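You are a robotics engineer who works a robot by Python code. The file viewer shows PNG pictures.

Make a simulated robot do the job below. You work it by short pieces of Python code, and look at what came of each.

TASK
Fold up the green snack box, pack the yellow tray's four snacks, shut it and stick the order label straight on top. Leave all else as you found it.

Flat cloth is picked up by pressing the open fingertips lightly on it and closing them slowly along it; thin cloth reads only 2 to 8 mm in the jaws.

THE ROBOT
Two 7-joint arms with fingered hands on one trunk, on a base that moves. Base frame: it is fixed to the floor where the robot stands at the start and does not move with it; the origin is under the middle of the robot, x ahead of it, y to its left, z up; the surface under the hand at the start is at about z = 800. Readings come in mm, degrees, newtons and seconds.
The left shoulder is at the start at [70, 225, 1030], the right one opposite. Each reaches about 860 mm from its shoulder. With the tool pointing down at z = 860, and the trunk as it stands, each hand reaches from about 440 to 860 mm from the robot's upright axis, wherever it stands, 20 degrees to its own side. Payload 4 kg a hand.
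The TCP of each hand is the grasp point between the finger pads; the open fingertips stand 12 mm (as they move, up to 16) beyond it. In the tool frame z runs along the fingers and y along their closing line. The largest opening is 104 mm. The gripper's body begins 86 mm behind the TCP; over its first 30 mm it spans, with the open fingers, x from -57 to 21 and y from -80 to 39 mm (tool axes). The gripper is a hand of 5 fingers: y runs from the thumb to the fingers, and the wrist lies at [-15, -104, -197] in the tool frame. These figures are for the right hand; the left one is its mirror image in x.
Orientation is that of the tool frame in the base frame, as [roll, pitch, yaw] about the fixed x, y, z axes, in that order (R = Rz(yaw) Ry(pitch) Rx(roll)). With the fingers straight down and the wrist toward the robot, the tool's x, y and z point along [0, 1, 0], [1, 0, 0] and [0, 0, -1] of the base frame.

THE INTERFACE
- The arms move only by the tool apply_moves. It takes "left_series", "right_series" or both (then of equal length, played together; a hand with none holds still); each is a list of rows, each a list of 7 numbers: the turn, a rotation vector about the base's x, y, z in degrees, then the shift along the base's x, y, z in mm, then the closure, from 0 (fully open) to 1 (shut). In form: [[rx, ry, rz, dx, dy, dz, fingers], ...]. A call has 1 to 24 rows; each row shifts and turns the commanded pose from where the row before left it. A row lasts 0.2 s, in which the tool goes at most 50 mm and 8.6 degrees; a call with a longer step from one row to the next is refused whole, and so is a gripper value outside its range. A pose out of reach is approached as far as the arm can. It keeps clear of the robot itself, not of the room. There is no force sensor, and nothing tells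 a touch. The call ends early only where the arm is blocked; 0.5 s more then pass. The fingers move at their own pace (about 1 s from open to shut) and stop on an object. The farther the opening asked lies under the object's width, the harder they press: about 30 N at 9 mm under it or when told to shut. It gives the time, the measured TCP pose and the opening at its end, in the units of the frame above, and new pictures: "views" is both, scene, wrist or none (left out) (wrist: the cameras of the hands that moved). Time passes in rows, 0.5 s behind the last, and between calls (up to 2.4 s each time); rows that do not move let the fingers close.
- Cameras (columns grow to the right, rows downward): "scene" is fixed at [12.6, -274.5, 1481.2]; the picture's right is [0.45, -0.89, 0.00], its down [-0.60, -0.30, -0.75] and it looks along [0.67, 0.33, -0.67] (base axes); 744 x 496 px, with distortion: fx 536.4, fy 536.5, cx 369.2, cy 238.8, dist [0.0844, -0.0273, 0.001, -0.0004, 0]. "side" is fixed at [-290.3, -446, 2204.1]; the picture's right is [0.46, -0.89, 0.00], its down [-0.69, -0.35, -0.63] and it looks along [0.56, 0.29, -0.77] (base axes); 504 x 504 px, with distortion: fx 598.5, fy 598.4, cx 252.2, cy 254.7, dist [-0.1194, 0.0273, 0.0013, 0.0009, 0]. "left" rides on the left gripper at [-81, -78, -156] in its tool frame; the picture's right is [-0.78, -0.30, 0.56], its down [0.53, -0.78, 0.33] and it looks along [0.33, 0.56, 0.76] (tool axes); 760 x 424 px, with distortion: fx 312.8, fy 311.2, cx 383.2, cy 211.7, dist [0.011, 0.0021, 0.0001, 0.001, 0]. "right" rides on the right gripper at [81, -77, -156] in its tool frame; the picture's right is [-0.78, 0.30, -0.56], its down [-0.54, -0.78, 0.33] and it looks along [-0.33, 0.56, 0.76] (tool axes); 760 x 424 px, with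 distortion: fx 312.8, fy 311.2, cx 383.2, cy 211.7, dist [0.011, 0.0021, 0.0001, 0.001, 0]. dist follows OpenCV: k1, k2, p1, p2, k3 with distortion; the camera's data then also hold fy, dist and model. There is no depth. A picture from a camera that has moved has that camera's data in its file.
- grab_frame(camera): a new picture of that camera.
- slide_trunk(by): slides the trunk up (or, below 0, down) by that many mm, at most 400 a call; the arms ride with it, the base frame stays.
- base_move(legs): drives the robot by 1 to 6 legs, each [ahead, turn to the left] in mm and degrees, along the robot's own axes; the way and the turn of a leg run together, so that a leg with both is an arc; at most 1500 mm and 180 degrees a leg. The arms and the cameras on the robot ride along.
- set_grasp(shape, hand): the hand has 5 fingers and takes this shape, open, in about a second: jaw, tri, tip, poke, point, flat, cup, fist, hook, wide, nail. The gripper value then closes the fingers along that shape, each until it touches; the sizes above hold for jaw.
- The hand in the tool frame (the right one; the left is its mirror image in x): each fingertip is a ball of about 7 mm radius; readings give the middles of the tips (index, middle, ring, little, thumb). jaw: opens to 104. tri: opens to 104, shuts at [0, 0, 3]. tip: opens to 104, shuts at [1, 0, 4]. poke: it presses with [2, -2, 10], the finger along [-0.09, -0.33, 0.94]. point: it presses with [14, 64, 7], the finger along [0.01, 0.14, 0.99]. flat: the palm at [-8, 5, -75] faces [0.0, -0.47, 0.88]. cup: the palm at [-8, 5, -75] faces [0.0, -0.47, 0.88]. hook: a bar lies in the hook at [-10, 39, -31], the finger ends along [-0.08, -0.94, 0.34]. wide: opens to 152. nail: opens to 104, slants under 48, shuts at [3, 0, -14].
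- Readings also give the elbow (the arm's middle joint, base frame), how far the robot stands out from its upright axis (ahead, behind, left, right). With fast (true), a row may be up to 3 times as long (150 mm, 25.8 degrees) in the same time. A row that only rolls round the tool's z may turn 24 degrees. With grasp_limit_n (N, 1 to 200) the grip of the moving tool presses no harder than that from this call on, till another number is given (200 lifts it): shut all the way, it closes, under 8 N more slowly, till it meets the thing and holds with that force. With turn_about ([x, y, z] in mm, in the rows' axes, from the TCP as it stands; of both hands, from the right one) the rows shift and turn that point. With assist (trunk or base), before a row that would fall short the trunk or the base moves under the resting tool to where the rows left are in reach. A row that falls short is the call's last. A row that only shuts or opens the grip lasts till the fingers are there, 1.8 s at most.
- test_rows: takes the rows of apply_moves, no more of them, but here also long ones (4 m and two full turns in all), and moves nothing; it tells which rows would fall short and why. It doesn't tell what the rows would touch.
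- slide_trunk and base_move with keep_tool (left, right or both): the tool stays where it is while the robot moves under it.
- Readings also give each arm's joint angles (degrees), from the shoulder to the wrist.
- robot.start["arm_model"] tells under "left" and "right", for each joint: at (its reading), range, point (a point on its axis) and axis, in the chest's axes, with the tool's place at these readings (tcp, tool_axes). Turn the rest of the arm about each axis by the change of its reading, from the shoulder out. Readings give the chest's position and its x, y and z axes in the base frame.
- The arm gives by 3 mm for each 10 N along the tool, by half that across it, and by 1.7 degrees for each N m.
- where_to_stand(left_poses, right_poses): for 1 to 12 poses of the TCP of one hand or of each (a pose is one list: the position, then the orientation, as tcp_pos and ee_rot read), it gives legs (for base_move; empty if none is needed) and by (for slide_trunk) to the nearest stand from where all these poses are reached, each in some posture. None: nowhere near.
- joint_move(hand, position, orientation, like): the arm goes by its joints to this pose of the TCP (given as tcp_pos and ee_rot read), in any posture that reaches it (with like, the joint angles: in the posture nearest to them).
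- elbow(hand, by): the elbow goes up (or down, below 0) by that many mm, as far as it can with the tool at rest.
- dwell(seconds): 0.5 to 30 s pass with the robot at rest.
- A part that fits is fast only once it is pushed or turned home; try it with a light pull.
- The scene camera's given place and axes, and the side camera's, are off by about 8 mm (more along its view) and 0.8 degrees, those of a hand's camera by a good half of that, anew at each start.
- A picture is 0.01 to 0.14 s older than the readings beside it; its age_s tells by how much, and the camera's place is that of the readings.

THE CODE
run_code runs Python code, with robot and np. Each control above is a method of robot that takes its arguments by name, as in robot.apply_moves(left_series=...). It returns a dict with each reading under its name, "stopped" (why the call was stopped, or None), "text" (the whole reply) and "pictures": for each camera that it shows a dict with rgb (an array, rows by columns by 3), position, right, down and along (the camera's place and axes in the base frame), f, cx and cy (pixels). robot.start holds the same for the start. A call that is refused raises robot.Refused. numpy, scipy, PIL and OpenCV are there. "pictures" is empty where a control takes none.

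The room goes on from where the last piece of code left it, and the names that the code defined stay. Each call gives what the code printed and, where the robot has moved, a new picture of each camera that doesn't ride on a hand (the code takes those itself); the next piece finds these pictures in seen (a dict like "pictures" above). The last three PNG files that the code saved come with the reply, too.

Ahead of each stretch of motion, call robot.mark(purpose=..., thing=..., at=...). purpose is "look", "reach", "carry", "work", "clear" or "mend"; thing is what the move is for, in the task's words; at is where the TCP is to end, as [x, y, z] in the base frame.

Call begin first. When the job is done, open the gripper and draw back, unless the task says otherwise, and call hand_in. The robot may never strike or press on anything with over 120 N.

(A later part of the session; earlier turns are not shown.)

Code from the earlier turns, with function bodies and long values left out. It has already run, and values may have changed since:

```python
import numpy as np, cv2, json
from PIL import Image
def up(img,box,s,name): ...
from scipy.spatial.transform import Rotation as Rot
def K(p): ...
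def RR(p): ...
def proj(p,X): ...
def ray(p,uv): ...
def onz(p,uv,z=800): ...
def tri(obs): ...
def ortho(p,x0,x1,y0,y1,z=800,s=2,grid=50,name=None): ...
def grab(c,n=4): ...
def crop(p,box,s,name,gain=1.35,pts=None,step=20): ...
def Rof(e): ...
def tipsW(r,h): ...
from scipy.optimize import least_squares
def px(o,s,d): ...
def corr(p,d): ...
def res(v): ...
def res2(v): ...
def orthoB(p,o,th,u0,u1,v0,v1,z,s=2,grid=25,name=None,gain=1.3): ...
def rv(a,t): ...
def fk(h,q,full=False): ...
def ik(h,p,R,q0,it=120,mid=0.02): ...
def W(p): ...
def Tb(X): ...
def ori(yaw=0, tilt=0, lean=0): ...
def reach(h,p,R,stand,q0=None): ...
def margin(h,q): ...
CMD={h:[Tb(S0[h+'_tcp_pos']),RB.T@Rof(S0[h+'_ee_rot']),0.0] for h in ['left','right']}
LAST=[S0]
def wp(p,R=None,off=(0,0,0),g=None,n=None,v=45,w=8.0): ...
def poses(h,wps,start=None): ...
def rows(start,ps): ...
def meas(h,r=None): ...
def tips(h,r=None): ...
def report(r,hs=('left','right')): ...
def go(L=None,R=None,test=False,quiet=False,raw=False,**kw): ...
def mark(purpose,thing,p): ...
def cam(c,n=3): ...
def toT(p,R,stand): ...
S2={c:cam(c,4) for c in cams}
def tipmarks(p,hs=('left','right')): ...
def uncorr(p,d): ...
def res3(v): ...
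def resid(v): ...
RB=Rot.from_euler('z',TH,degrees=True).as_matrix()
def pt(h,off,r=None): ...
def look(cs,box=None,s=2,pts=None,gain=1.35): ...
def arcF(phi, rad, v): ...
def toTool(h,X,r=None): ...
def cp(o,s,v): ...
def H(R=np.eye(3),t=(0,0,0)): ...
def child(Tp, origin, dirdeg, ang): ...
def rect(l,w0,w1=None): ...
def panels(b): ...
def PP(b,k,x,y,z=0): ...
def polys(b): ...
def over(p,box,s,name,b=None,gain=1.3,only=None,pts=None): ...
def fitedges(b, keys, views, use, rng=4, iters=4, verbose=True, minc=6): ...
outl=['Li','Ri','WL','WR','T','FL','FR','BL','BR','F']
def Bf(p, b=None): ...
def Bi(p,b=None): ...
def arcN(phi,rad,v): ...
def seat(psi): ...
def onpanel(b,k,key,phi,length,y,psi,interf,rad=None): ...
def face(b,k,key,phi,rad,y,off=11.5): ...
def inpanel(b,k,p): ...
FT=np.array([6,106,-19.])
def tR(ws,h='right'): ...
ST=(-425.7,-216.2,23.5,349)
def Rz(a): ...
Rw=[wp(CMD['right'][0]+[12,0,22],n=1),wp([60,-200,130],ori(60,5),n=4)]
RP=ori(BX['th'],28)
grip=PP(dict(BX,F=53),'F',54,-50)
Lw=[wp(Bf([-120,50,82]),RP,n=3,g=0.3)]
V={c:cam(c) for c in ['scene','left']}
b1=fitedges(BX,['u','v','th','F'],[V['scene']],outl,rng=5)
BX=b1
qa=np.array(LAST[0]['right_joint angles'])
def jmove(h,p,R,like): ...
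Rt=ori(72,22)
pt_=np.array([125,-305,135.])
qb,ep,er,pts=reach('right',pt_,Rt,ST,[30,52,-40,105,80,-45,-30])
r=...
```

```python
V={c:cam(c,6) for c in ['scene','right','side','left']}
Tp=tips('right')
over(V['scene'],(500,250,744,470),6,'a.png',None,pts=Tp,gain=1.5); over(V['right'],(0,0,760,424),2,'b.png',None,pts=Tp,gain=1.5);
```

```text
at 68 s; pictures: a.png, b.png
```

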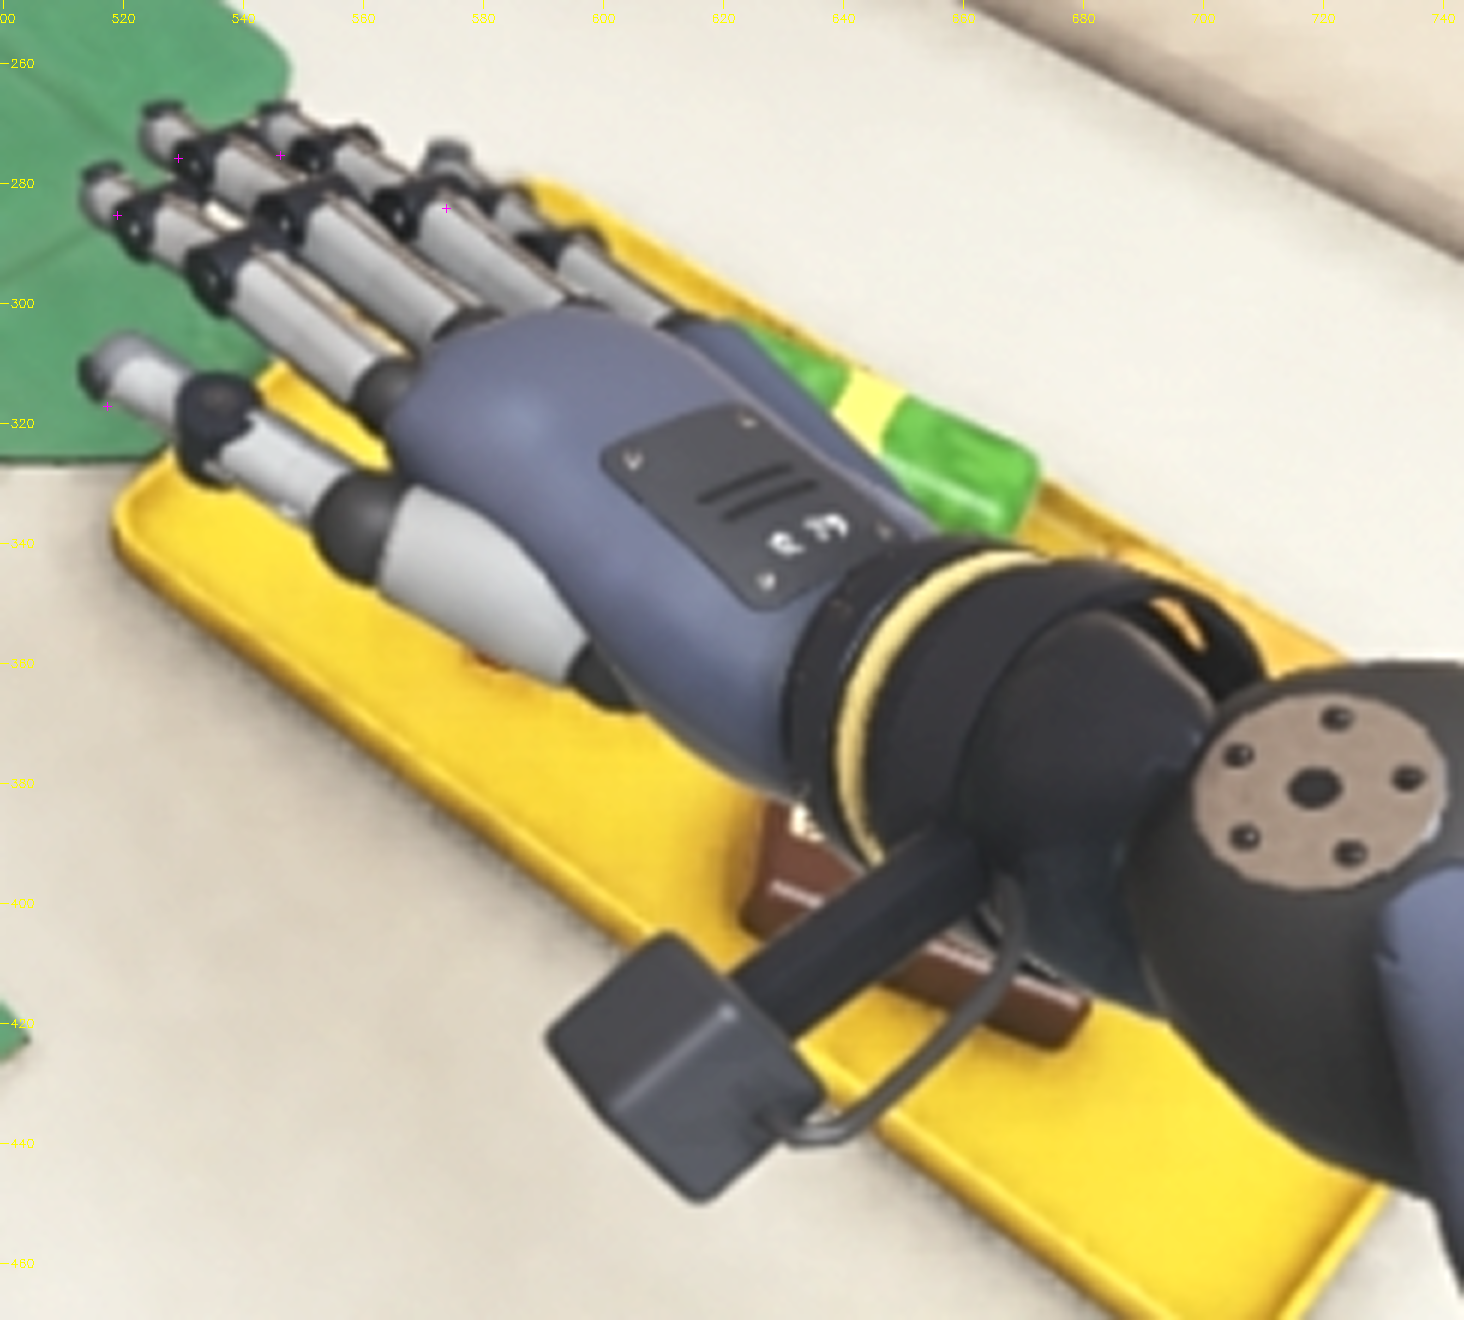

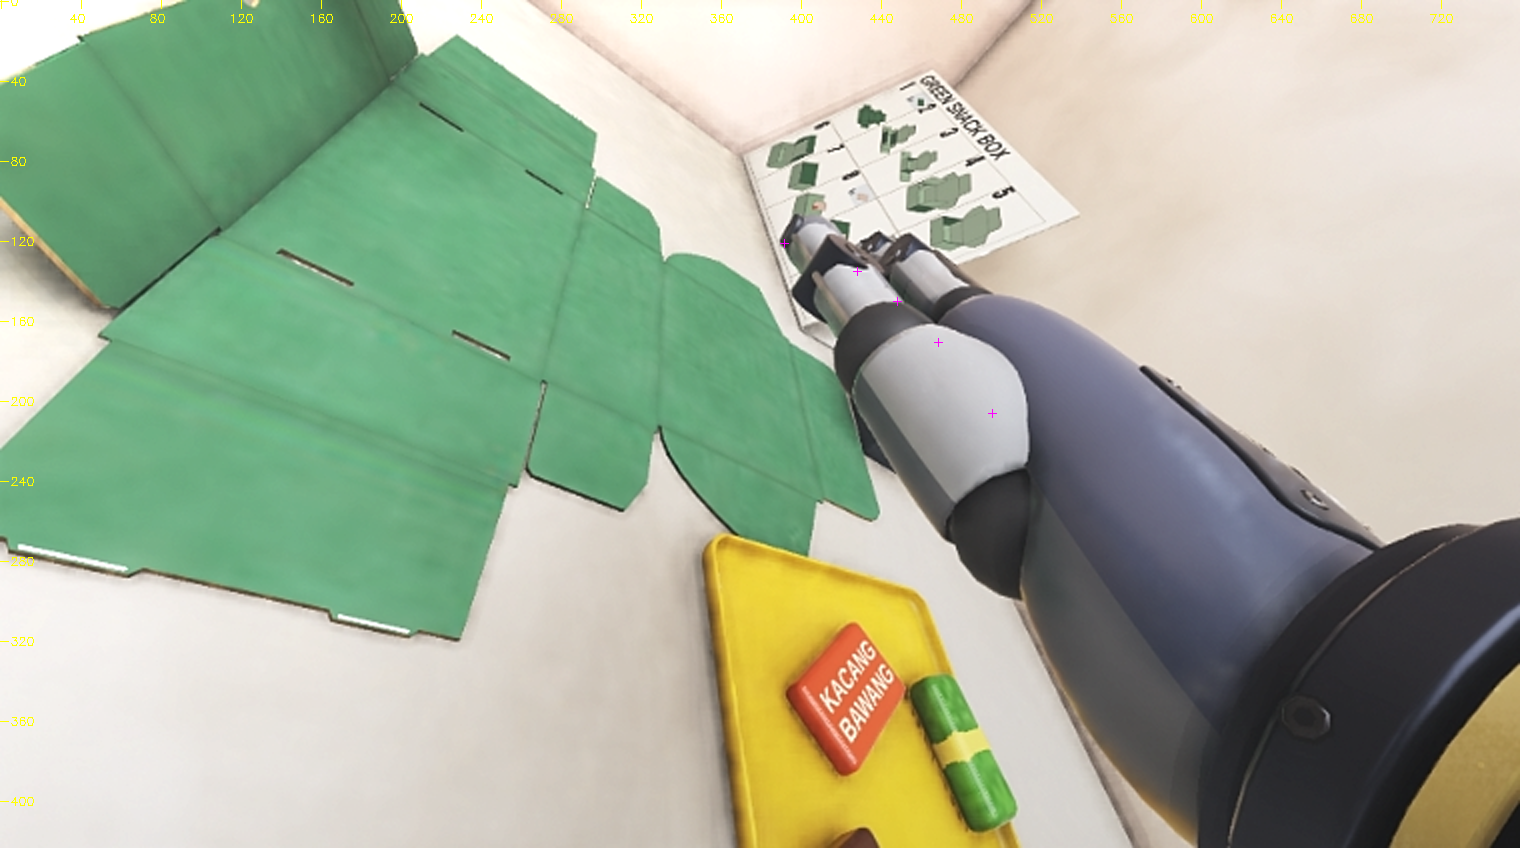

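```python
for nm,a,b in [('iMCP',(395,398),(962,318)),('tCMC',(612,668),(992,535)),('tMCP',(365,527),(885,355)),('tIP',(218,430),(828,280)),('ttip',(120,367),(808,232)),('iPIP',(228,272),(908,258)),('iDIP',(150,222),(878,250))]:
    X,e=tri([(V['right'],cp((0,0),2,b)),(V['scene'],cp((500,250),6,a))]); print(nm,toTool('right',X).round(1),np.round(e,1))
# tips by their rays, at the known finger columns
def onx(p,uv,h,x):
    pp,R=meas(h); o=(Tb(p['position'])-pp)@R; d=(ray(p,uv)[0]@RB)@R; return o+d*(x-o[0])/d[0]
for nm,a,x in [('itip',(108,192),12),('mtip',(168,128),-11),('rtip',(285,122),-32),('ltip',(445,162),-54),('mMCP',(465,335),-11),('rMCP',(580,318),-30),('lMCP',(680,335),-47)]:
    print(nm,onx(V['scene'],cp((500,250),6,a),'right',x).round(1))
```

```text
iMCP [ 11.8  29.1 -78.2] [0.7 0.3]
tCMC [  8.7 -29.  -90.5] [1.3 0.4]
tMCP [ 26.    9.9 -71.8] [1.2 0.5]
tIP [ 35.6  38.  -55.5] [1.7 0.7]
ttip [ 43.3  57.2 -48. ] [0.8 0.3]
iPIP [ 16.   66.5 -56.2] [0.2 0.1]
iDIP [ 16.2  85.1 -39.2] [0.2 0.1]
itip [ 12.   98.  -23.4]
mtip [-11.  108.4 -19. ]
rtip [-32.   99.6 -26.8]
ltip [-54.   78.  -37.3]
mMCP [-11.   36.4 -75. ]
rMCP [-30.   31.1 -82.1]
lMCP [-47.   21.9 -82.3]
at 68 s; pictures: none, as the robot has not moved
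```

```python
BX=fitedges(BX,['u','v','th','F'],[V['scene']],outl,rng=4)
grip=PP(dict(BX,F=53),'F',54,-50)
Lw=[wp(grip+[-3,0,14],RP,g=0.4,n=1),wp(grip+[0,0,-1],RP,g=0.6,n=1),wp(grip+[0,0,-1],RP,g=1,n=1)]
mark('reach','green snack box front wall',grip)
r=go(L=Lw,grasp_limit_n=18)
def Lhold(hu,hv,hw,al,th):
    a=np.radians(90-al); return np.array([hu,hv,hw])+Rz(th)@[-54*np.cos(a),50,54*np.sin(a)]
Lw=[wp(Lhold(-55,10,10,24,-3),ori(-3,24),n=2),wp(Lhold(-76,10,45,17,0),ori(0,17),n=2),wp(Lhold(-70,10,112,8,0),ori(0,8),n=3)]
r=go(L=Lw,test=True); assert 'every row' in r['text']
mark('carry','green snack box',Lw[-1]['p'])
r=go(L=Lw)
V={c:cam(c) for c in ['scene','right','left']}
over(V['right'],(0,0,760,424),2,'a.png',None,gain=1.2);
```

```text
{'u': 39.7, 'v': 0.2, 'th': -5.7, 'F': 49.7} n 313 med 0.25
t71.9 left tcp [-64.3  58.5  45.2] err [-0.  -2.3  2.3] rot [ 0.1 -0.  -0.1] w 0.0 q [13, 53, -48, 136, 0, -45, 50] elb [-497.  281.  150.] chest 1149.9
    tips [[-60.8, 51.5, 43.8], [-57.9, 68.6, 43.7], [-72.3, 59.3, 37.2]] tool [[-6.7, 3.1, 3.2], [10.6, 4.0, 3.8], [-0.1, -10.9, 3.3]]
7 rows; left hand would fall short: row 4 (row 4: joint 4 at its end (1 is at the shoulder); short by 15.0 mm and 3.0 degrees; another posture of the arm reaches the last pose; with assist the robot looks for a place from which the rows are in reach)
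left fingertips at the last pose, as now bent (base frame): [[428.0, 107.0, 965.0], [436.0, 122.0, 965.0], [441.0, 139.0, 968.0], [445.0, 153.0, 980.0], [418.0, 118.0, 964.0]]
Traceback (most recent call last):
  File "code44", line 10, in <module>
    r=go(L=Lw,test=True); assert 'every row' in r['text']
                                 ^^^^^^^^^^^^^^^^^^^^^^^^
AssertionError
at 72 s; pictures: scene, side
```

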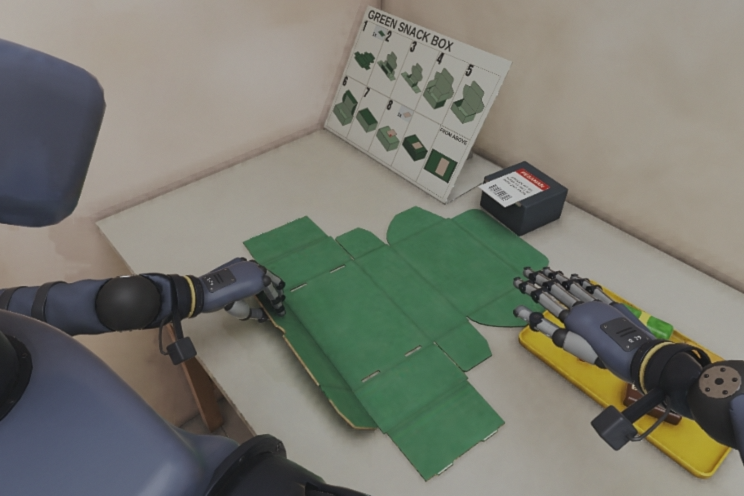

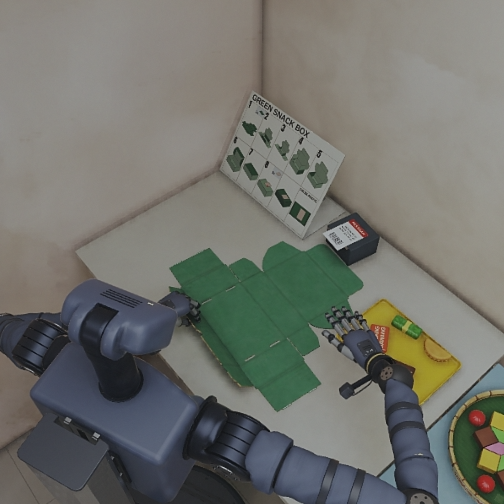

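```python
Lw=[wp(Lhold(-55,10,10,20,-3),ori(-3,20),n=2),wp(Lhold(-68,10,45,10,0),ori(0,10),n=2),wp(Lhold(-66,10,112,5,0),ori(0,5),n=3)]
r=go(L=Lw,test=True); assert 'every row' in r['text']
mark('carry','green snack box',Lw[-1]['p'])
r=go(L=Lw)
V={c:cam(c) for c in ['scene','right','left']}
over(V['right'],(0,0,760,424),2,'a.png',None,gain=1.2);
```

```text
7 rows; every row is in reach
left fingertips at the last pose, as now bent (base frame): [[434.0, 104.0, 965.0], [442.0, 120.0, 965.0], [447.0, 136.0, 968.0], [451.0, 150.0, 980.0], [424.0, 115.0, 964.0]]
t73.8 left tcp [-72.   58.6 167.3] err [-1.3 -1.4  1.5] rot [-0.2 -0.1 -0.2] w 0.0 q [48, 40, -42, 139, 45, -97, 46] elb [-345.  291.  184.] chest 1149.9
    tips [[-68.8, 53.6, 162.3], [-69.3, 68.2, 162.9], [-82.6, 58.5, 163.0]] tool [[-4.9, 2.8, 5.3], [9.7, 2.3, 4.6], [-0.1, -10.9, 3.3]]
at 74 s; pictures: scene, side, a.png
```

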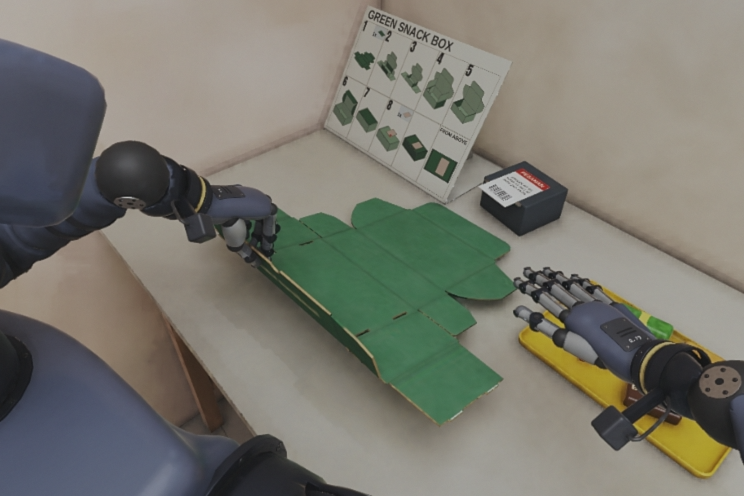

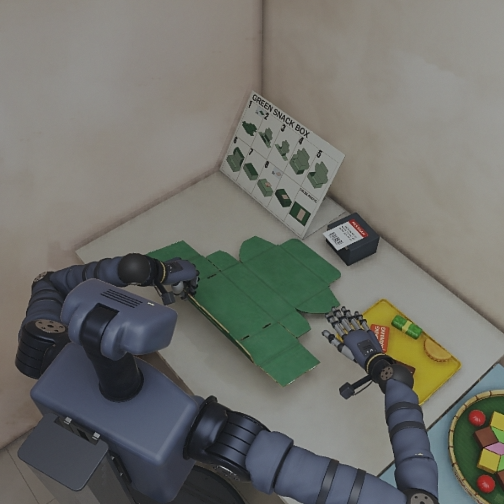

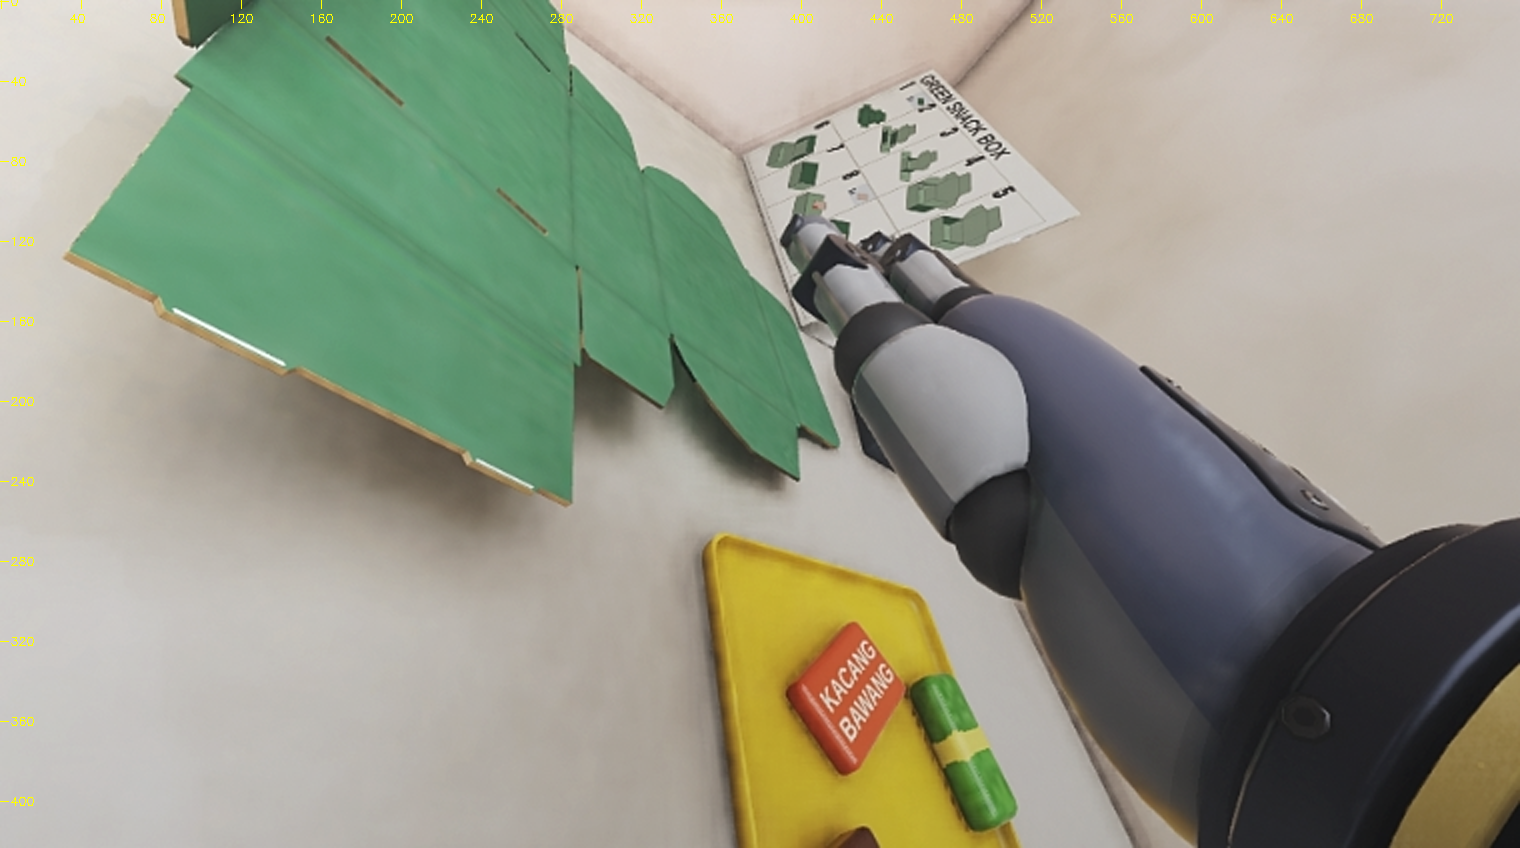

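```python
_panels=panels
def panels(b):
    T,G=_panels(dict(b,u=0,v=0,th=0))
    M=H(Rz(b['th'])@Rot.from_euler('y',b.get('pitch',0),degrees=True).as_matrix()@Rot.from_euler('x',b.get('roll',0),degrees=True).as_matrix(),(b['u'],b['v'],b.get('w',0)))
    return {k:M@T[k] for k in T},G
def fitpts(b,keys,obs):
    # obs: (camera, panel, x, y, pixel)
    def f(x):
        bb=dict(b); bb.update(zip(keys,x)); T=panels(bb)[0]
        return np.r_[np.concatenate([proj(p,W((T[k]@[a,c,0,1])[:3]))-uv for p,k,a,c,uv in obs]),[(x[i]-b.get(k,0))*0.01 for i,k in enumerate(keys)]]
    s=least_squares(f,[b.get(k,0) for k in keys],loss='soft_l1'); bb=dict(b); bb.update(zip(keys,s.x))
    print({k:round(float(bb[k]),1) for k in keys},np.abs(s.fun[:2*len(obs)]).round(1).max()); return bb
sc,rc=V['scene'],V['right']
obs=[(sc,'Ri',76,71,(503,378)),(sc,'Ri',76,-71,(441,425)),(sc,'WR',68.5,118,(517,288)),(sc,'WL',68.5,-118,(377,198)),(sc,'BR',73,60,(476,321)),(sc,'BL',73,-60,(321,212)),
 (rc,'Ri',76,-71,(32,128)),(rc,'Ri',76,71,(286,251)),(rc,'WR',68.5,118,(399,240)),(rc,'BR',73,60,(331,203)),(rc,'R',80,78,(290,182)),(rc,'R',80,-78,(87,38))]
keys=['u','v','w','th','pitch','roll','B','lid']
b1=fitpts(dict(BX,u=5,v=10,w=85,th=0,pitch=20,roll=0,F=65,FR=0),keys,obs)
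b1=fitedges(b1,keys+['R','T','F'],[sc,rc,V['side']],outl,rng=4)
over(sc,(200,180,540,440),4,'a.png',b1); over(rc,(0,0,460,300),3,'b.png',b1)
for k,x,y in [('B',0,-114),('B',78,-114),('BR',73,6),('BR',73,60),('WR',68.5,65),('WR',68.5,118),('Ri',76,71),('T',71,0)]: print(k,x,y,PP(b1,k,x,y).round())
```

```text
{'u': 12.7, 'v': 15.7, 'w': 87.2, 'th': 2.9, 'pitch': 17.1, 'roll': 0.0, 'B': 2.4, 'lid': 2.3} 2.6
Traceback (most recent call last):
  File "code46", line 19, in <module>
    b1=fitedges(b1,keys+['R','T','F'],[sc,rc,V['side']],outl,rng=4)
                                             ~^^^^^^^^
KeyError: 'side'
at 74 s; pictures: none, as the robot has not moved
```

```python
V['side']=cam('side')
b1=fitedges(b1,keys+['R','T','F'],[sc,rc,V['side']],outl,rng=4)
over(sc,(200,180,540,440),4,'a.png',b1); over(rc,(0,0,460,300),3,'b.png',b1)
for k,x,y in [('F',0,0),('B',0,-114),('B',78,-114),('BR',73,6),('BR',73,60),('WR',68.5,65),('WR',68.5,118),('Ri',76,71),('T',71,0)]: print(k,x,y,PP(b1,k,x,y).round())
print(inpanel(b1,'F',tips('left')[4]),inpanel(b1,'F',tips('left')[0]))
```

```text
{'u': 12.9, 'v': 15.9, 'w': 86.4, 'th': 2.8, 'pitch': 17.8, 'roll': -0.0, 'B': 4.4, 'lid': 1.5, 'R': 0.5, 'T': 0.5, 'F': 61.2} n 934 med 0.26
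F 0 0 [-60.  12. 111.]
B 0 -114 [ 92. -94.  64.]
B 78 -114 [168. -91.  45.]
BR 73 6 [ 101. -167.   62.]
BR 73 60 [ 154. -165.   50.]
WR 68.5 65 [ 235. -150.   32.]
WR 68.5 118 [ 287. -147.   21.]
Ri 76 71 [  95. -260.   67.]
T 71 0 [378.  34.   0.]
[ 55.27693483 -47.1697207   -9.92308866] [ 51.94894967 -41.64473813   3.23476384]
at 74 s; pictures: a.png, b.png
```

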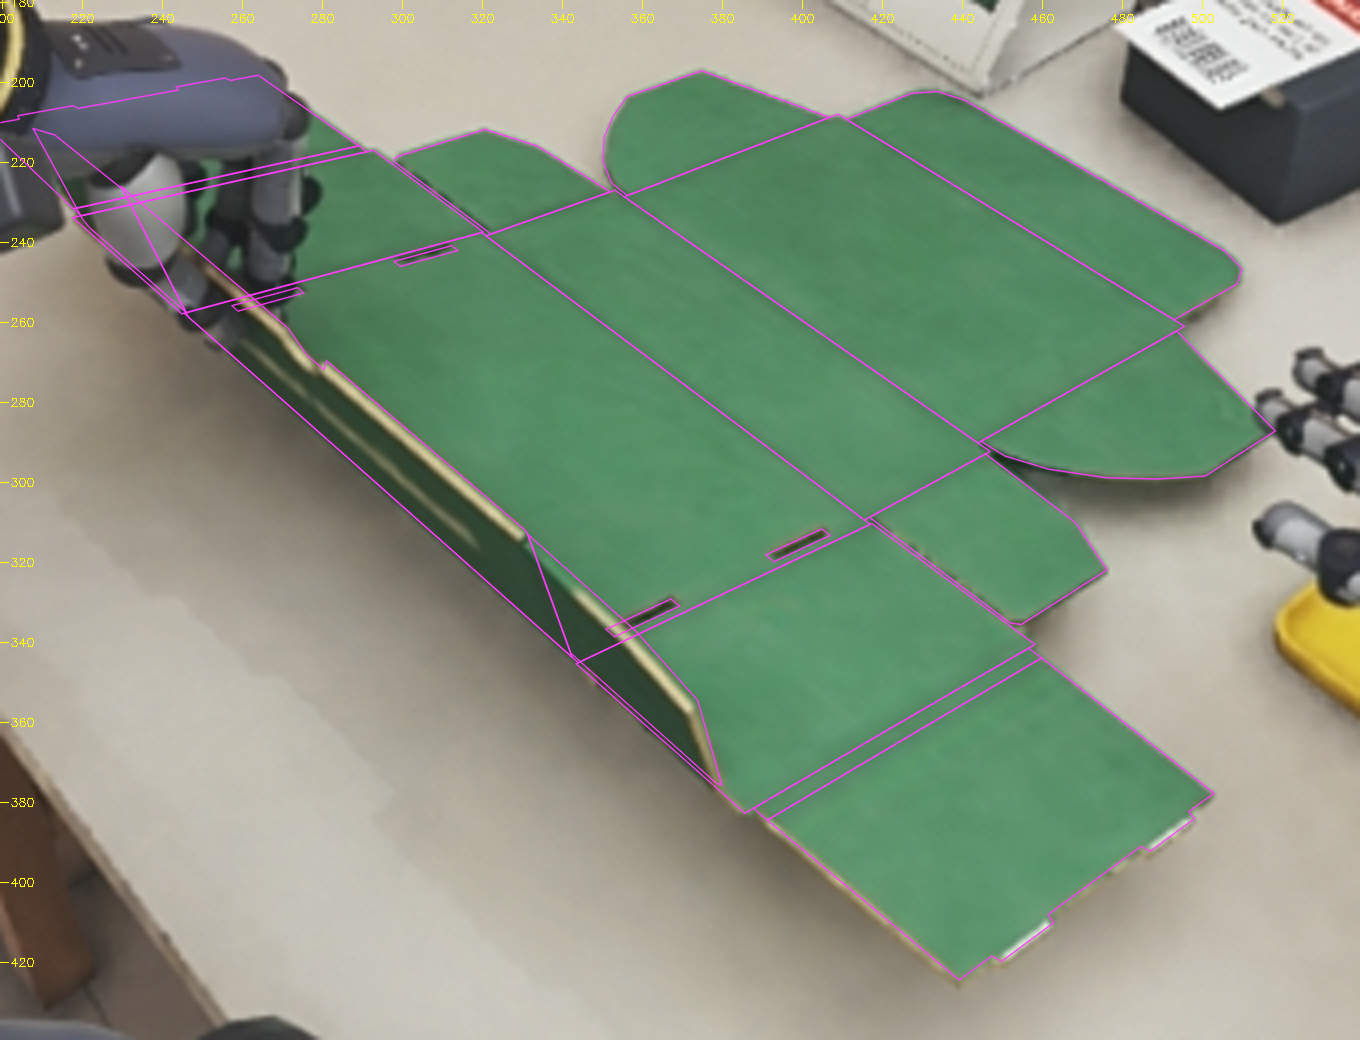

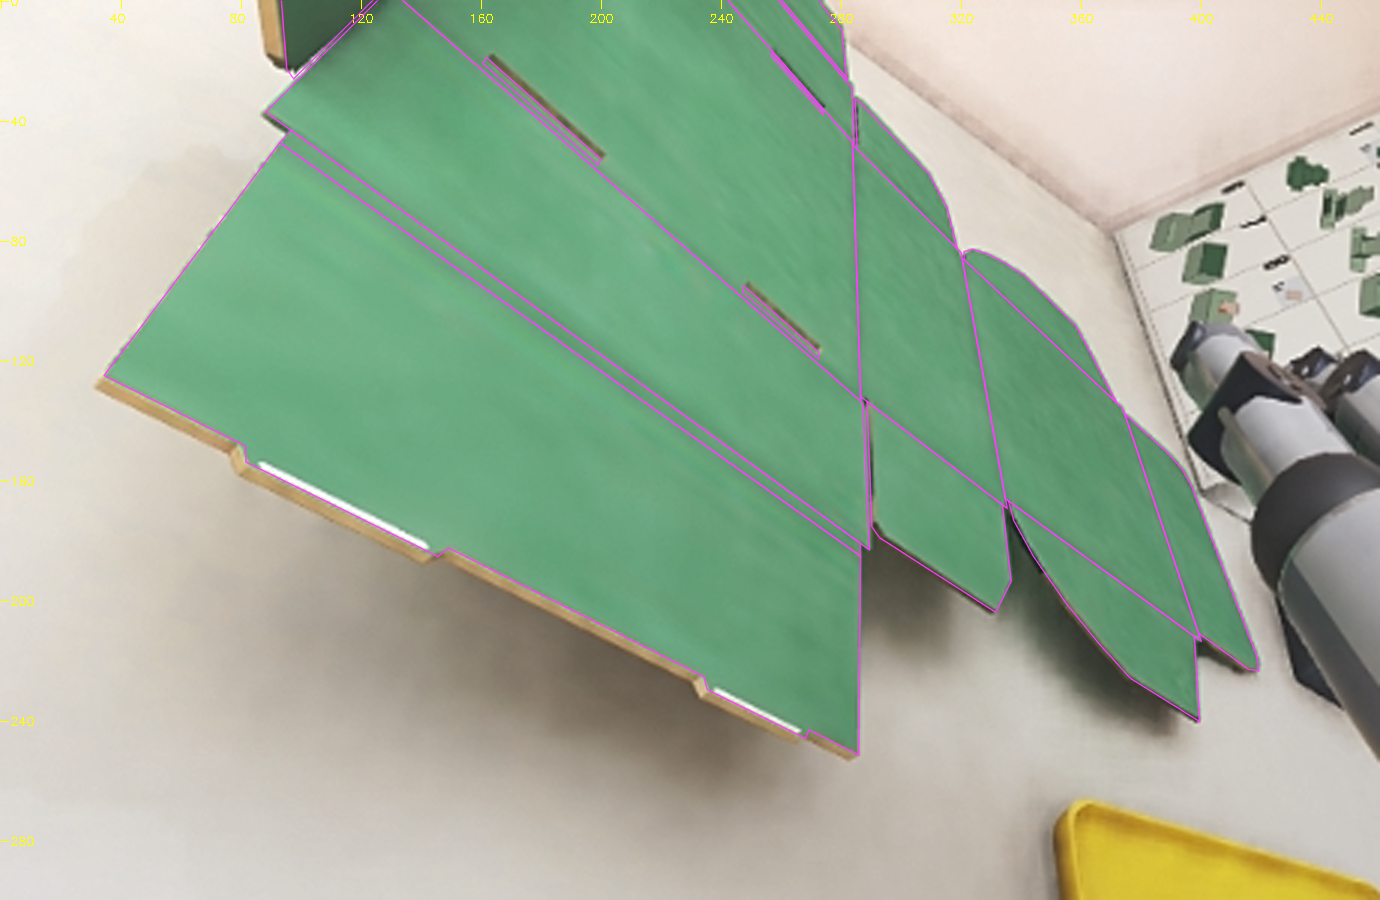

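```python
from matplotlib.path import Path as MPath
MCP=np.array([[12,29,-78],[-11,35,-76],[-30,30,-81],[-47,22,-82.]]); FL_=np.array([[43,25,18],[46,28,19],[43,26,18],[34,20,17.]]); CMC=np.array([9,-29,-90.])
def finger(m,t,L):
    d=t-m; D=np.linalg.norm(d[1:]); best=None
    ths=np.radians(np.arange(0,120,2)); ang=np.stack([0*ths,ths,1.75*ths],1); vx=(L*np.cos(ang)).sum(1); vy=(L*np.sin(ang)).sum(1)
    j=np.abs(np.hypot(vx,vy)-D).argmin(); a0=np.arctan2(d[2],d[1])-np.arctan2(vy[j],vx[j]); pts=[m]
    for i in range(3): pts.append(pts[-1]+[d[0]*L[i]/L.sum(),L[i]*np.cos(a0+ang[j,i]),L[i]*np.sin(a0+ang[j,i])])
    pts[-1]=t; return pts
def shape_pts(shape,g=0):
    if shape=='flat': T=np.array([[13,99,-24],[-11,107,-19],[-32,99,-25],[-54,77,-35.]]); th_=[CMC,(26,10,-72),(36,38,-56),(43,57,-48)]
    elif shape=='jaw':
        T=np.array([[6,59,3],[-11,59,4],[-28,60,0],[-43,57,-19.]])*(1-g)+g*np.array([[6,7,4],[-11,7,4],[-27,8,0],[-42,10,-12.]])
        th_=np.array([CMC,(3,-48,-48),(0,-57,-22),(0,-59,2)])*(1-g)+g*np.array([CMC,(3,-38,-45),(0,-26,-15),(0,-8,3)])
    elif shape=='nail':
        y=7.5+52*(1-g); T=np.array([[1,y,-14.3],[-8,-5,-47],[-25,-7,-55],[-36,-8,-62.]]); th_=[CMC,(3,-y-19,-53),(1,-y-23,-22),(1.4,-y,-15.4)]
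    caps=[]
    for i,nm in enumerate(['index','middle','ring','little']):
        P_=finger(MCP[i],T[i],FL_[i]); caps+=[(nm,P_[0],P_[1],10,9.5),(nm,P_[1],P_[2],9.5,8),(nm+'tip',P_[2],P_[3],8,7.2)]
        caps.append(('palm',np.array([-15+(MCP[i][0]+17)*0.55,-45,-120.]),MCP[i],20,12))
    th_=np.array(th_,float); caps+=[('thenar',th_[0],th_[1],16,13),('thumb',th_[1],th_[2],11,9.5),('thumbtip',th_[2],th_[3],9,7.6)]
    caps+=[('flange',np.array([-15,-68,-149.]),np.array([-15,-80,-165.]),41,41),('wrist',np.array([-15,-104,-197.]),np.array([-15,-104,-198.]),48,48),('camera',np.array([84,-82,-163.]),np.array([86,-86,-168.]),23,23),('camera',np.array([80,-85,-166.]),np.array([25,-80,-160.]),9,9)]
    N=[];C=[];Rr=[]
    for nm,a,b,r0,r1 in caps:
        n=max(2,int(np.linalg.norm(b-a)/6)+1)
        for s in np.linspace(0,1,n): N.append(nm); C.append(a+(b-a)*s); Rr.append(r0+(r1-r0)*s)
    return np.array(N),np.array(C),np.array(Rr)
def hand(h,p,R,shape,g=0):
    N,C,Rr=shape_pts(shape,g)
    if h=='left': C=C*[-1,1,1]
    return N,p+C@R.T,Rr
def pdist(T,G,X):
    L=(X-T[:3,3])@T[:3,:3]; xy=L[:,:2]; ins=MPath(G).contains_points(xy); d=np.full(len(X),1e9)
    for i in range(len(G)):
        a,b=G[i],G[(i+1)%len(G)]; t=np.clip((xy-a)@(b-a)/((b-a)@(b-a)),0,1); d=np.minimum(d,np.linalg.norm(xy-a-t[:,None]*(b-a),axis=1))
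    d[ins]=0; return np.hypot(d,L[:,2])-1.0
def clear(h,p,R,shape,g,b,lim=6,other=None):
    N,X,Rr=hand(h,p,R,shape,g); T,G=panels(b); out={}
    def add(k,d):
        for nm in set(N[d<lim]): out[(str(nm),k)]=round(float(d[N==nm].min()))
    for k in G:
        if k[0]!='s': add(k,pdist(T[k],G[k],X)-Rr)
    d=X[:,2]-Rr; d[X[:,0]<-190-Rr]=99; add('table',d)
    d=X[:,2]-Rr-30; d[(X[:,0]<210-Rr)|(X[:,1]>-202+Rr)]=99; add('tray',d)
    if other is not None:
        N2,X2,R2=other; d=(np.linalg.norm(X[:,None]-X2[None],axis=2)-R2[None]).min(1)-Rr; add('OTHER',d-10)
    return ' '.join(f'{a}/{k}:{v}' for (a,k),v in sorted(out.items(),key=lambda t:t[1])[:7])
FTH=np.array([43,57,-48.])
BUP=dict(b1)
for yaw,al in [(90,18),(100,18),(100,22),(108,20)]:
  print(yaw,al)
  for tv in (-200,-150,-110,-85):
    R=ori(yaw,al); p=np.array([135,tv,26])-R@FTH; print('  ',tv,clear('right',p,R,'flat',0,BUP))
```

```text
Traceback (most recent call last):
  File "code48", line 2, in <module>
    from matplotlib.path import Path as MPath
ModuleNotFoundError: No module named 'matplotlib'
at 74 s; pictures: none, as the robot has not moved
```

```python
def inpoly(G,xy):
    ins=np.zeros(len(xy),bool)
    for i in range(len(G)):
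        a,b=G[i],G[(i+1)%len(G)]
        if a[1]!=b[1]: ins^=((a[1]>xy[:,1])!=(b[1]>xy[:,1]))&(xy[:,0]<(b[0]-a[0])*(xy[:,1]-a[1])/(b[1]-a[1])+a[0])
    return ins
MCP=np.array([[12,29,-78],[-11,35,-76],[-30,30,-81],[-47,22,-82.]]); FL_=np.array([[43,25,18],[46,28,19],[43,26,18],[34,20,17.]]); CMC=np.array([9,-29,-90.])
def finger(m,t,L):
    d=t-m; D=np.linalg.norm(d[1:])
    ths=np.radians(np.arange(0,120,2)); ang=np.stack([0*ths,ths,1.75*ths],1); vx=(L*np.cos(ang)).sum(1); vy=(L*np.sin(ang)).sum(1)
    j=np.abs(np.hypot(vx,vy)-D).argmin(); a0=np.arctan2(d[2],d[1])-np.arctan2(vy[j],vx[j]); pts=[m]
    for i in range(3): pts.append(pts[-1]+[d[0]*L[i]/L.sum(),L[i]*np.cos(a0+ang[j,i]),L[i]*np.sin(a0+ang[j,i])])
    pts[-1]=t; return pts
def shape_pts(shape,g=0):
    if shape=='flat': T=np.array([[13,99,-24],[-11,107,-19],[-32,99,-25],[-54,77,-35.]]); th_=[CMC,(26,10,-72),(36,38,-56),(43,57,-48)]
    elif shape=='jaw':
        T=np.array([[6,59,3],[-11,59,4],[-28,60,0],[-43,57,-19.]])*(1-g)+g*np.array([[6,7,4],[-11,7,4],[-27,8,0],[-42,10,-12.]])
        th_=np.array([CMC,(3,-48,-48),(0,-57,-22),(0,-59,2)])*(1-g)+g*np.array([CMC,(3,-38,-45),(0,-26,-15),(0,-8,3)])
    elif shape=='nail':
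        y=7.5+52*(1-g); T=np.array([[1,y,-14.3],[-8,-5,-47],[-25,-7,-55],[-36,-8,-62.]]); th_=[CMC,(3,-y-19,-53),(1,-y-23,-22),(1.4,-y,-15.4)]
    caps=[]
    for i,nm in enumerate(['index','middle','ring','little']):
        P_=finger(MCP[i],T[i],FL_[i]); caps+=[(nm,P_[0],P_[1],10,9.5),(nm,P_[1],P_[2],9.5,8),(nm+'tip',P_[2],P_[3],8,7.2)]
        caps.append(('palm',np.array([-15+(MCP[i][0]+17)*0.55,-45,-120.]),MCP[i],20,12))
    th_=np.array(th_,float); caps+=[('thenar',th_[0],th_[1],16,13),('thumb',th_[1],th_[2],11,9.5),('thumbtip',th_[2],th_[3],9,7.6)]
    caps+=[('flange',np.array([-15,-68,-149.]),np.array([-15,-80,-165.]),41,41),('wrist',np.array([-15,-104,-197.]),np.array([-15,-104,-198.]),48,48),('camera',np.array([84,-82,-163.]),np.array([86,-86,-168.]),23,23),('camera',np.array([80,-85,-166.]),np.array([25,-80,-160.]),9,9)]
    N=[];C=[];Rr=[]
    for nm,a,b,r0,r1 in caps:
        n=max(2,int(np.linalg.norm(b-a)/6)+1)
        for s in np.linspace(0,1,n): N.append(nm); C.append(a+(b-a)*s); Rr.append(r0+(r1-r0)*s)
    return np.array(N),np.array(C),np.array(Rr)
def hand(h,p,R,shape,g=0):
    N,C,Rr=shape_pts(shape,g)
    if h=='left': C=C*[-1,1,1]
    return N,p+C@R.T,Rr
def pdist(T,G,X):
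    L=(X-T[:3,3])@T[:3,:3]; xy=L[:,:2]; ins=inpoly(G,xy); d=np.full(len(X),1e9)
    for i in range(len(G)):
        a,b=G[i],G[(i+1)%len(G)]; t=np.clip((xy-a)@(b-a)/((b-a)@(b-a)),0,1); d=np.minimum(d,np.linalg.norm(xy-a-t[:,None]*(b-a),axis=1))
    d[ins]=0; return np.hypot(d,L[:,2])-1.0
def clear(h,p,R,shape,g,b,lim=6,other=None,top=7):
    N,X,Rr=hand(h,p,R,shape,g); T,G=panels(b); out={}
    def add(k,d):
        for nm in set(N[d<lim]): out[(str(nm),k)]=round(float(d[N==nm].min()))
    for k in G:
        if k[0]!='s': add(k,pdist(T[k],G[k],X)-Rr)
    d=X[:,2]-Rr; d[X[:,0]<-190-Rr]=99; add('table',d)
    d=X[:,2]-Rr-25; d[(X[:,0]<210-Rr)|(X[:,1]>-202+Rr)]=99; add('tray',d)
    if other is not None:
        N2,X2,R2=other; d=(np.linalg.norm(X[:,None]-X2[None],axis=2)-R2[None]).min(1)-Rr; add('OTHER',d-10)
    return ' '.join(f'{a}/{k}:{v}' for (a,k),v in sorted(out.items(),key=lambda t:t[1])[:top])
FTH=np.array([43,57,-48.])
BUP=dict(b1)
for yaw,al in [(90,18),(100,18),(100,22),(108,20)]:
  print(yaw,al)
  for tv in (-200,-150,-110,-85):
    R=ori(yaw,al); p=np.array([135,tv,26])-R@FTH; print('  ',tv,clear('right',p,R,'flat',0,BUP))
N,X,Rr=hand('right',*meas('right'),'flat'); im=over(V['scene'],(480,240,744,480),5,None); 
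def drawhand(im,p,box,s,X,Rr):
    uv=proj(p,W(X)); d=np.linalg.norm(W(X)-p['position'],axis=1)
    for q,r_,dd in zip(uv,Rr,d): cv2.circle(im,tuple(np.round((q-box[:2]+.5)*s).astype(int)),int(r_/dd*p['f']*s),(255,0,255),1)
drawhand(im,V['scene'],np.array((480,240,744,480)),5,X[::2],Rr[::2]); Image.fromarray(im).save('a.png')
```

```text
90 18
   -200 little/tray:-4 ring/tray:-1
   -150 little/WR:-5 ring/WR:-4 littletip/WR:-3 middle/WR:-1 ringtip/WR:3 index/BR:4
   -110 middle/WR:-10 ring/WR:-10 palm/BR:-9 little/WR:-9 index/BR:-8 littletip/WR:-4 middle/lid:-1
   -85 palm/BR:-12 index/BR:-10 middle/WR:-10 ring/WR:-10 middle/lid:-9 little/WR:-9 ring/lid:-8
100 18
   -200 little/tray:0 ring/tray:3
   -150 little/WR:-9 ring/WR:-8 littletip/WR:-3 middle/WR:-2 index/BR:3 ringtip/WR:5
   -110 middle/WR:-10 ring/WR:-10 little/WR:-9 palm/BR:-6 palm/WR:-6 middle/lid:-5 index/BR:-4
   -85 little/lid:-10 middle/lid:-10 ring/lid:-10 middle/WR:-10 little/WR:-8 palm/WR:-7 ring/WR:-7
100 22
   -200 little/tray:-1 ring/tray:3
   -150 little/WR:-10 ring/WR:-7 littletip/WR:-3 middle/WR:-3 ringtip/WR:3 index/BR:4
   -110 middle/WR:-11 little/WR:-10 ring/WR:-10 palm/WR:-7 palm/BR:-5 middle/lid:-5 littletip/WR:-4
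   -85 middle/WR:-11 middle/lid:-10 ring/lid:-10 little/lid:-9 little/WR:-9 palm/WR:-9 ring/WR:-8
108 20
   -200 thenar/tray:-5 little/tray:4 littletip/WR:6
   -150 little/WR:-10 ring/WR:-10 thenar/tray:-5 middle/WR:-3 littletip/WR:-2 index/BR:2 ringtip/WR:5
   -110 middle/WR:-10 ring/WR:-10 little/WR:-9 palm/WR:-8 ring/lid:-7 little/lid:-6 middle/lid:-6
   -85 middle/lid:-10 ring/lid:-10 little/lid:-9 palm/WR:-9 middle/WR:-9 index/WR:-9 ring/WR:-5
at 74 s; pictures: a.png
```

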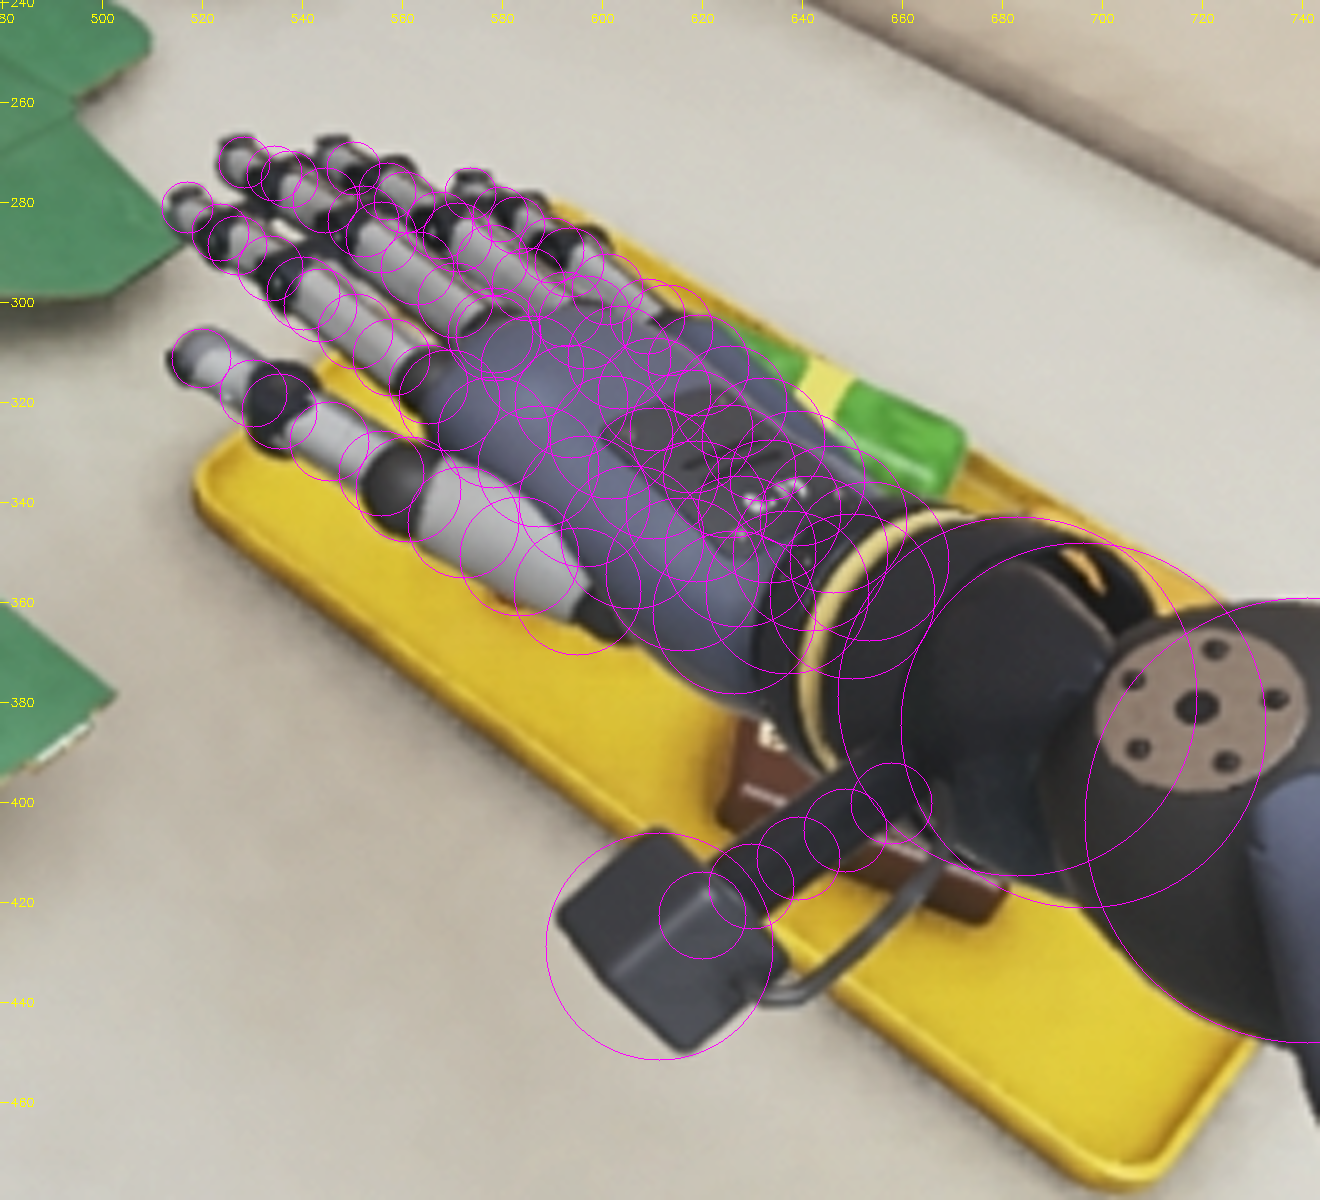

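```python
RFl=ori(92,18)
Rw1=[wp([122,-245,90],ori(86,19),FTH,n=3),wp([120,-236,36],RFl,FTH,n=2),wp([118,-205,27],RFl,FTH,n=1),wp([116,-150,24],RFl,FTH,n=2)]
for p,R,g in poses('right',Rw1): print((p+R@FTH).round(),clear('right',p,R,'flat',0,BUP))
tR(Rw1)
def Lh(hu,hw,phi,hv=12,th=1): 
    a=np.radians(phi); return np.array([hu,hv,hw])+Rz(th)@[-53*np.cos(a),47,53*np.sin(a)]
print(Lh(-60,111,79,th=2.8),CMD['left'][0])
Lw2=[wp(Lh(-76,90,75),ori(0,2),n=1),wp(Lh(-78,40,60),ori(-3,10),n=2),wp(Lh(-76,1,48),ori(-6,20),n=2)]
tR(Lw2,'left')
for k in Lw2:
    q,ep,er,pts=reach('left',k['p'],k['R'],ST,LAST[0]['left_joint angles']); print(k['p'].round(),q.round(),round(ep))
```

```text
[ 104. -254.  164.] 
[ 113. -250.  127.] 
[ 122. -245.   90.] 
[ 121. -240.   63.] 
[ 120. -236.   36.] littletip/tray:-2 little/tray:4
[ 118. -205.   27.] little/tray:-5 littletip/tray:-5
[ 117. -178.   26.] little/tray:2
[ 116. -150.   24.] middle/BR:2 little/WR:2 index/BR:3 littletip/WR:3 ring/WR:5 middletip/table:5
every row is in reach
[-72.39674255  58.44987675 163.02624072] [-70.70641011  60.         165.7945137 ]
left hand would fall short: row 3, 4 (row 3: joint 4 at its end (1 is at the shoulder); short by 18.0 mm and 3.0 degrees; another posture of the arm reaches the last pose; with assist the robot looks for a place from which the rows are in reach)
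[-91.  59. 141.] [ 44.  42. -44. 140.  44. -96.  46.] 0
[-105.   59.   86.] [ 28.  52. -46. 144.  28. -76.  44.] 1
[-112.   58.   40.] [ 10.  57. -45. 142.   8. -52.  47.] 0
at 74 s; pictures: scene, side
```

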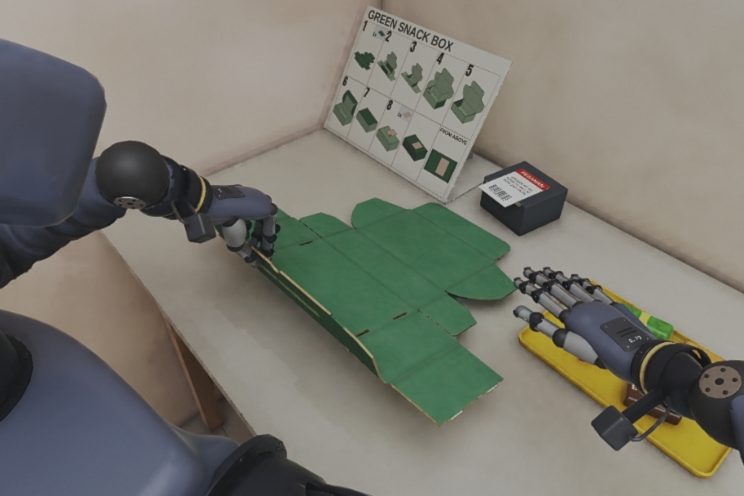

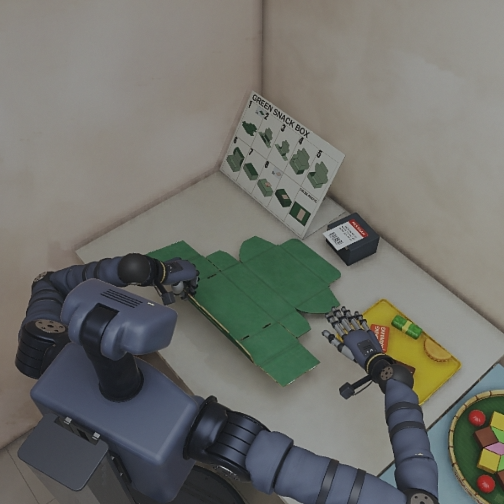

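```python
a=crop(S2['scene'],(505,310,565,370),10,None,step=10); b=crop(V['right'],(340,250,400,310),10,None,gain=1.0,step=10); Image.fromarray(np.hstack([a,b])).save('a.png')
print(Tb(tri([(S2['scene'],np.array((521.5,335.5))),(V['right'],np.array((357,270.)))])[0]),Tb(tri([(S2['scene'],np.array((587.5,280.5))),(V['right'],np.array((457,297.)))])[0]))
Lw2=[wp(Lh(-76,90,75),ori(0,0),n=1),wp(Lh(-77,40,62),ori(-3,0),n=2),wp(Lh(-76,1,50),ori(-6,14),n=2)]
tR(Lw2,'left')
```

```text
[ 213.19891799 -210.54033079    9.98409416] [ 399.79321056 -208.13348495    8.71219578]
every row is in reach
at 74 s; pictures: scene, side, a.png
```

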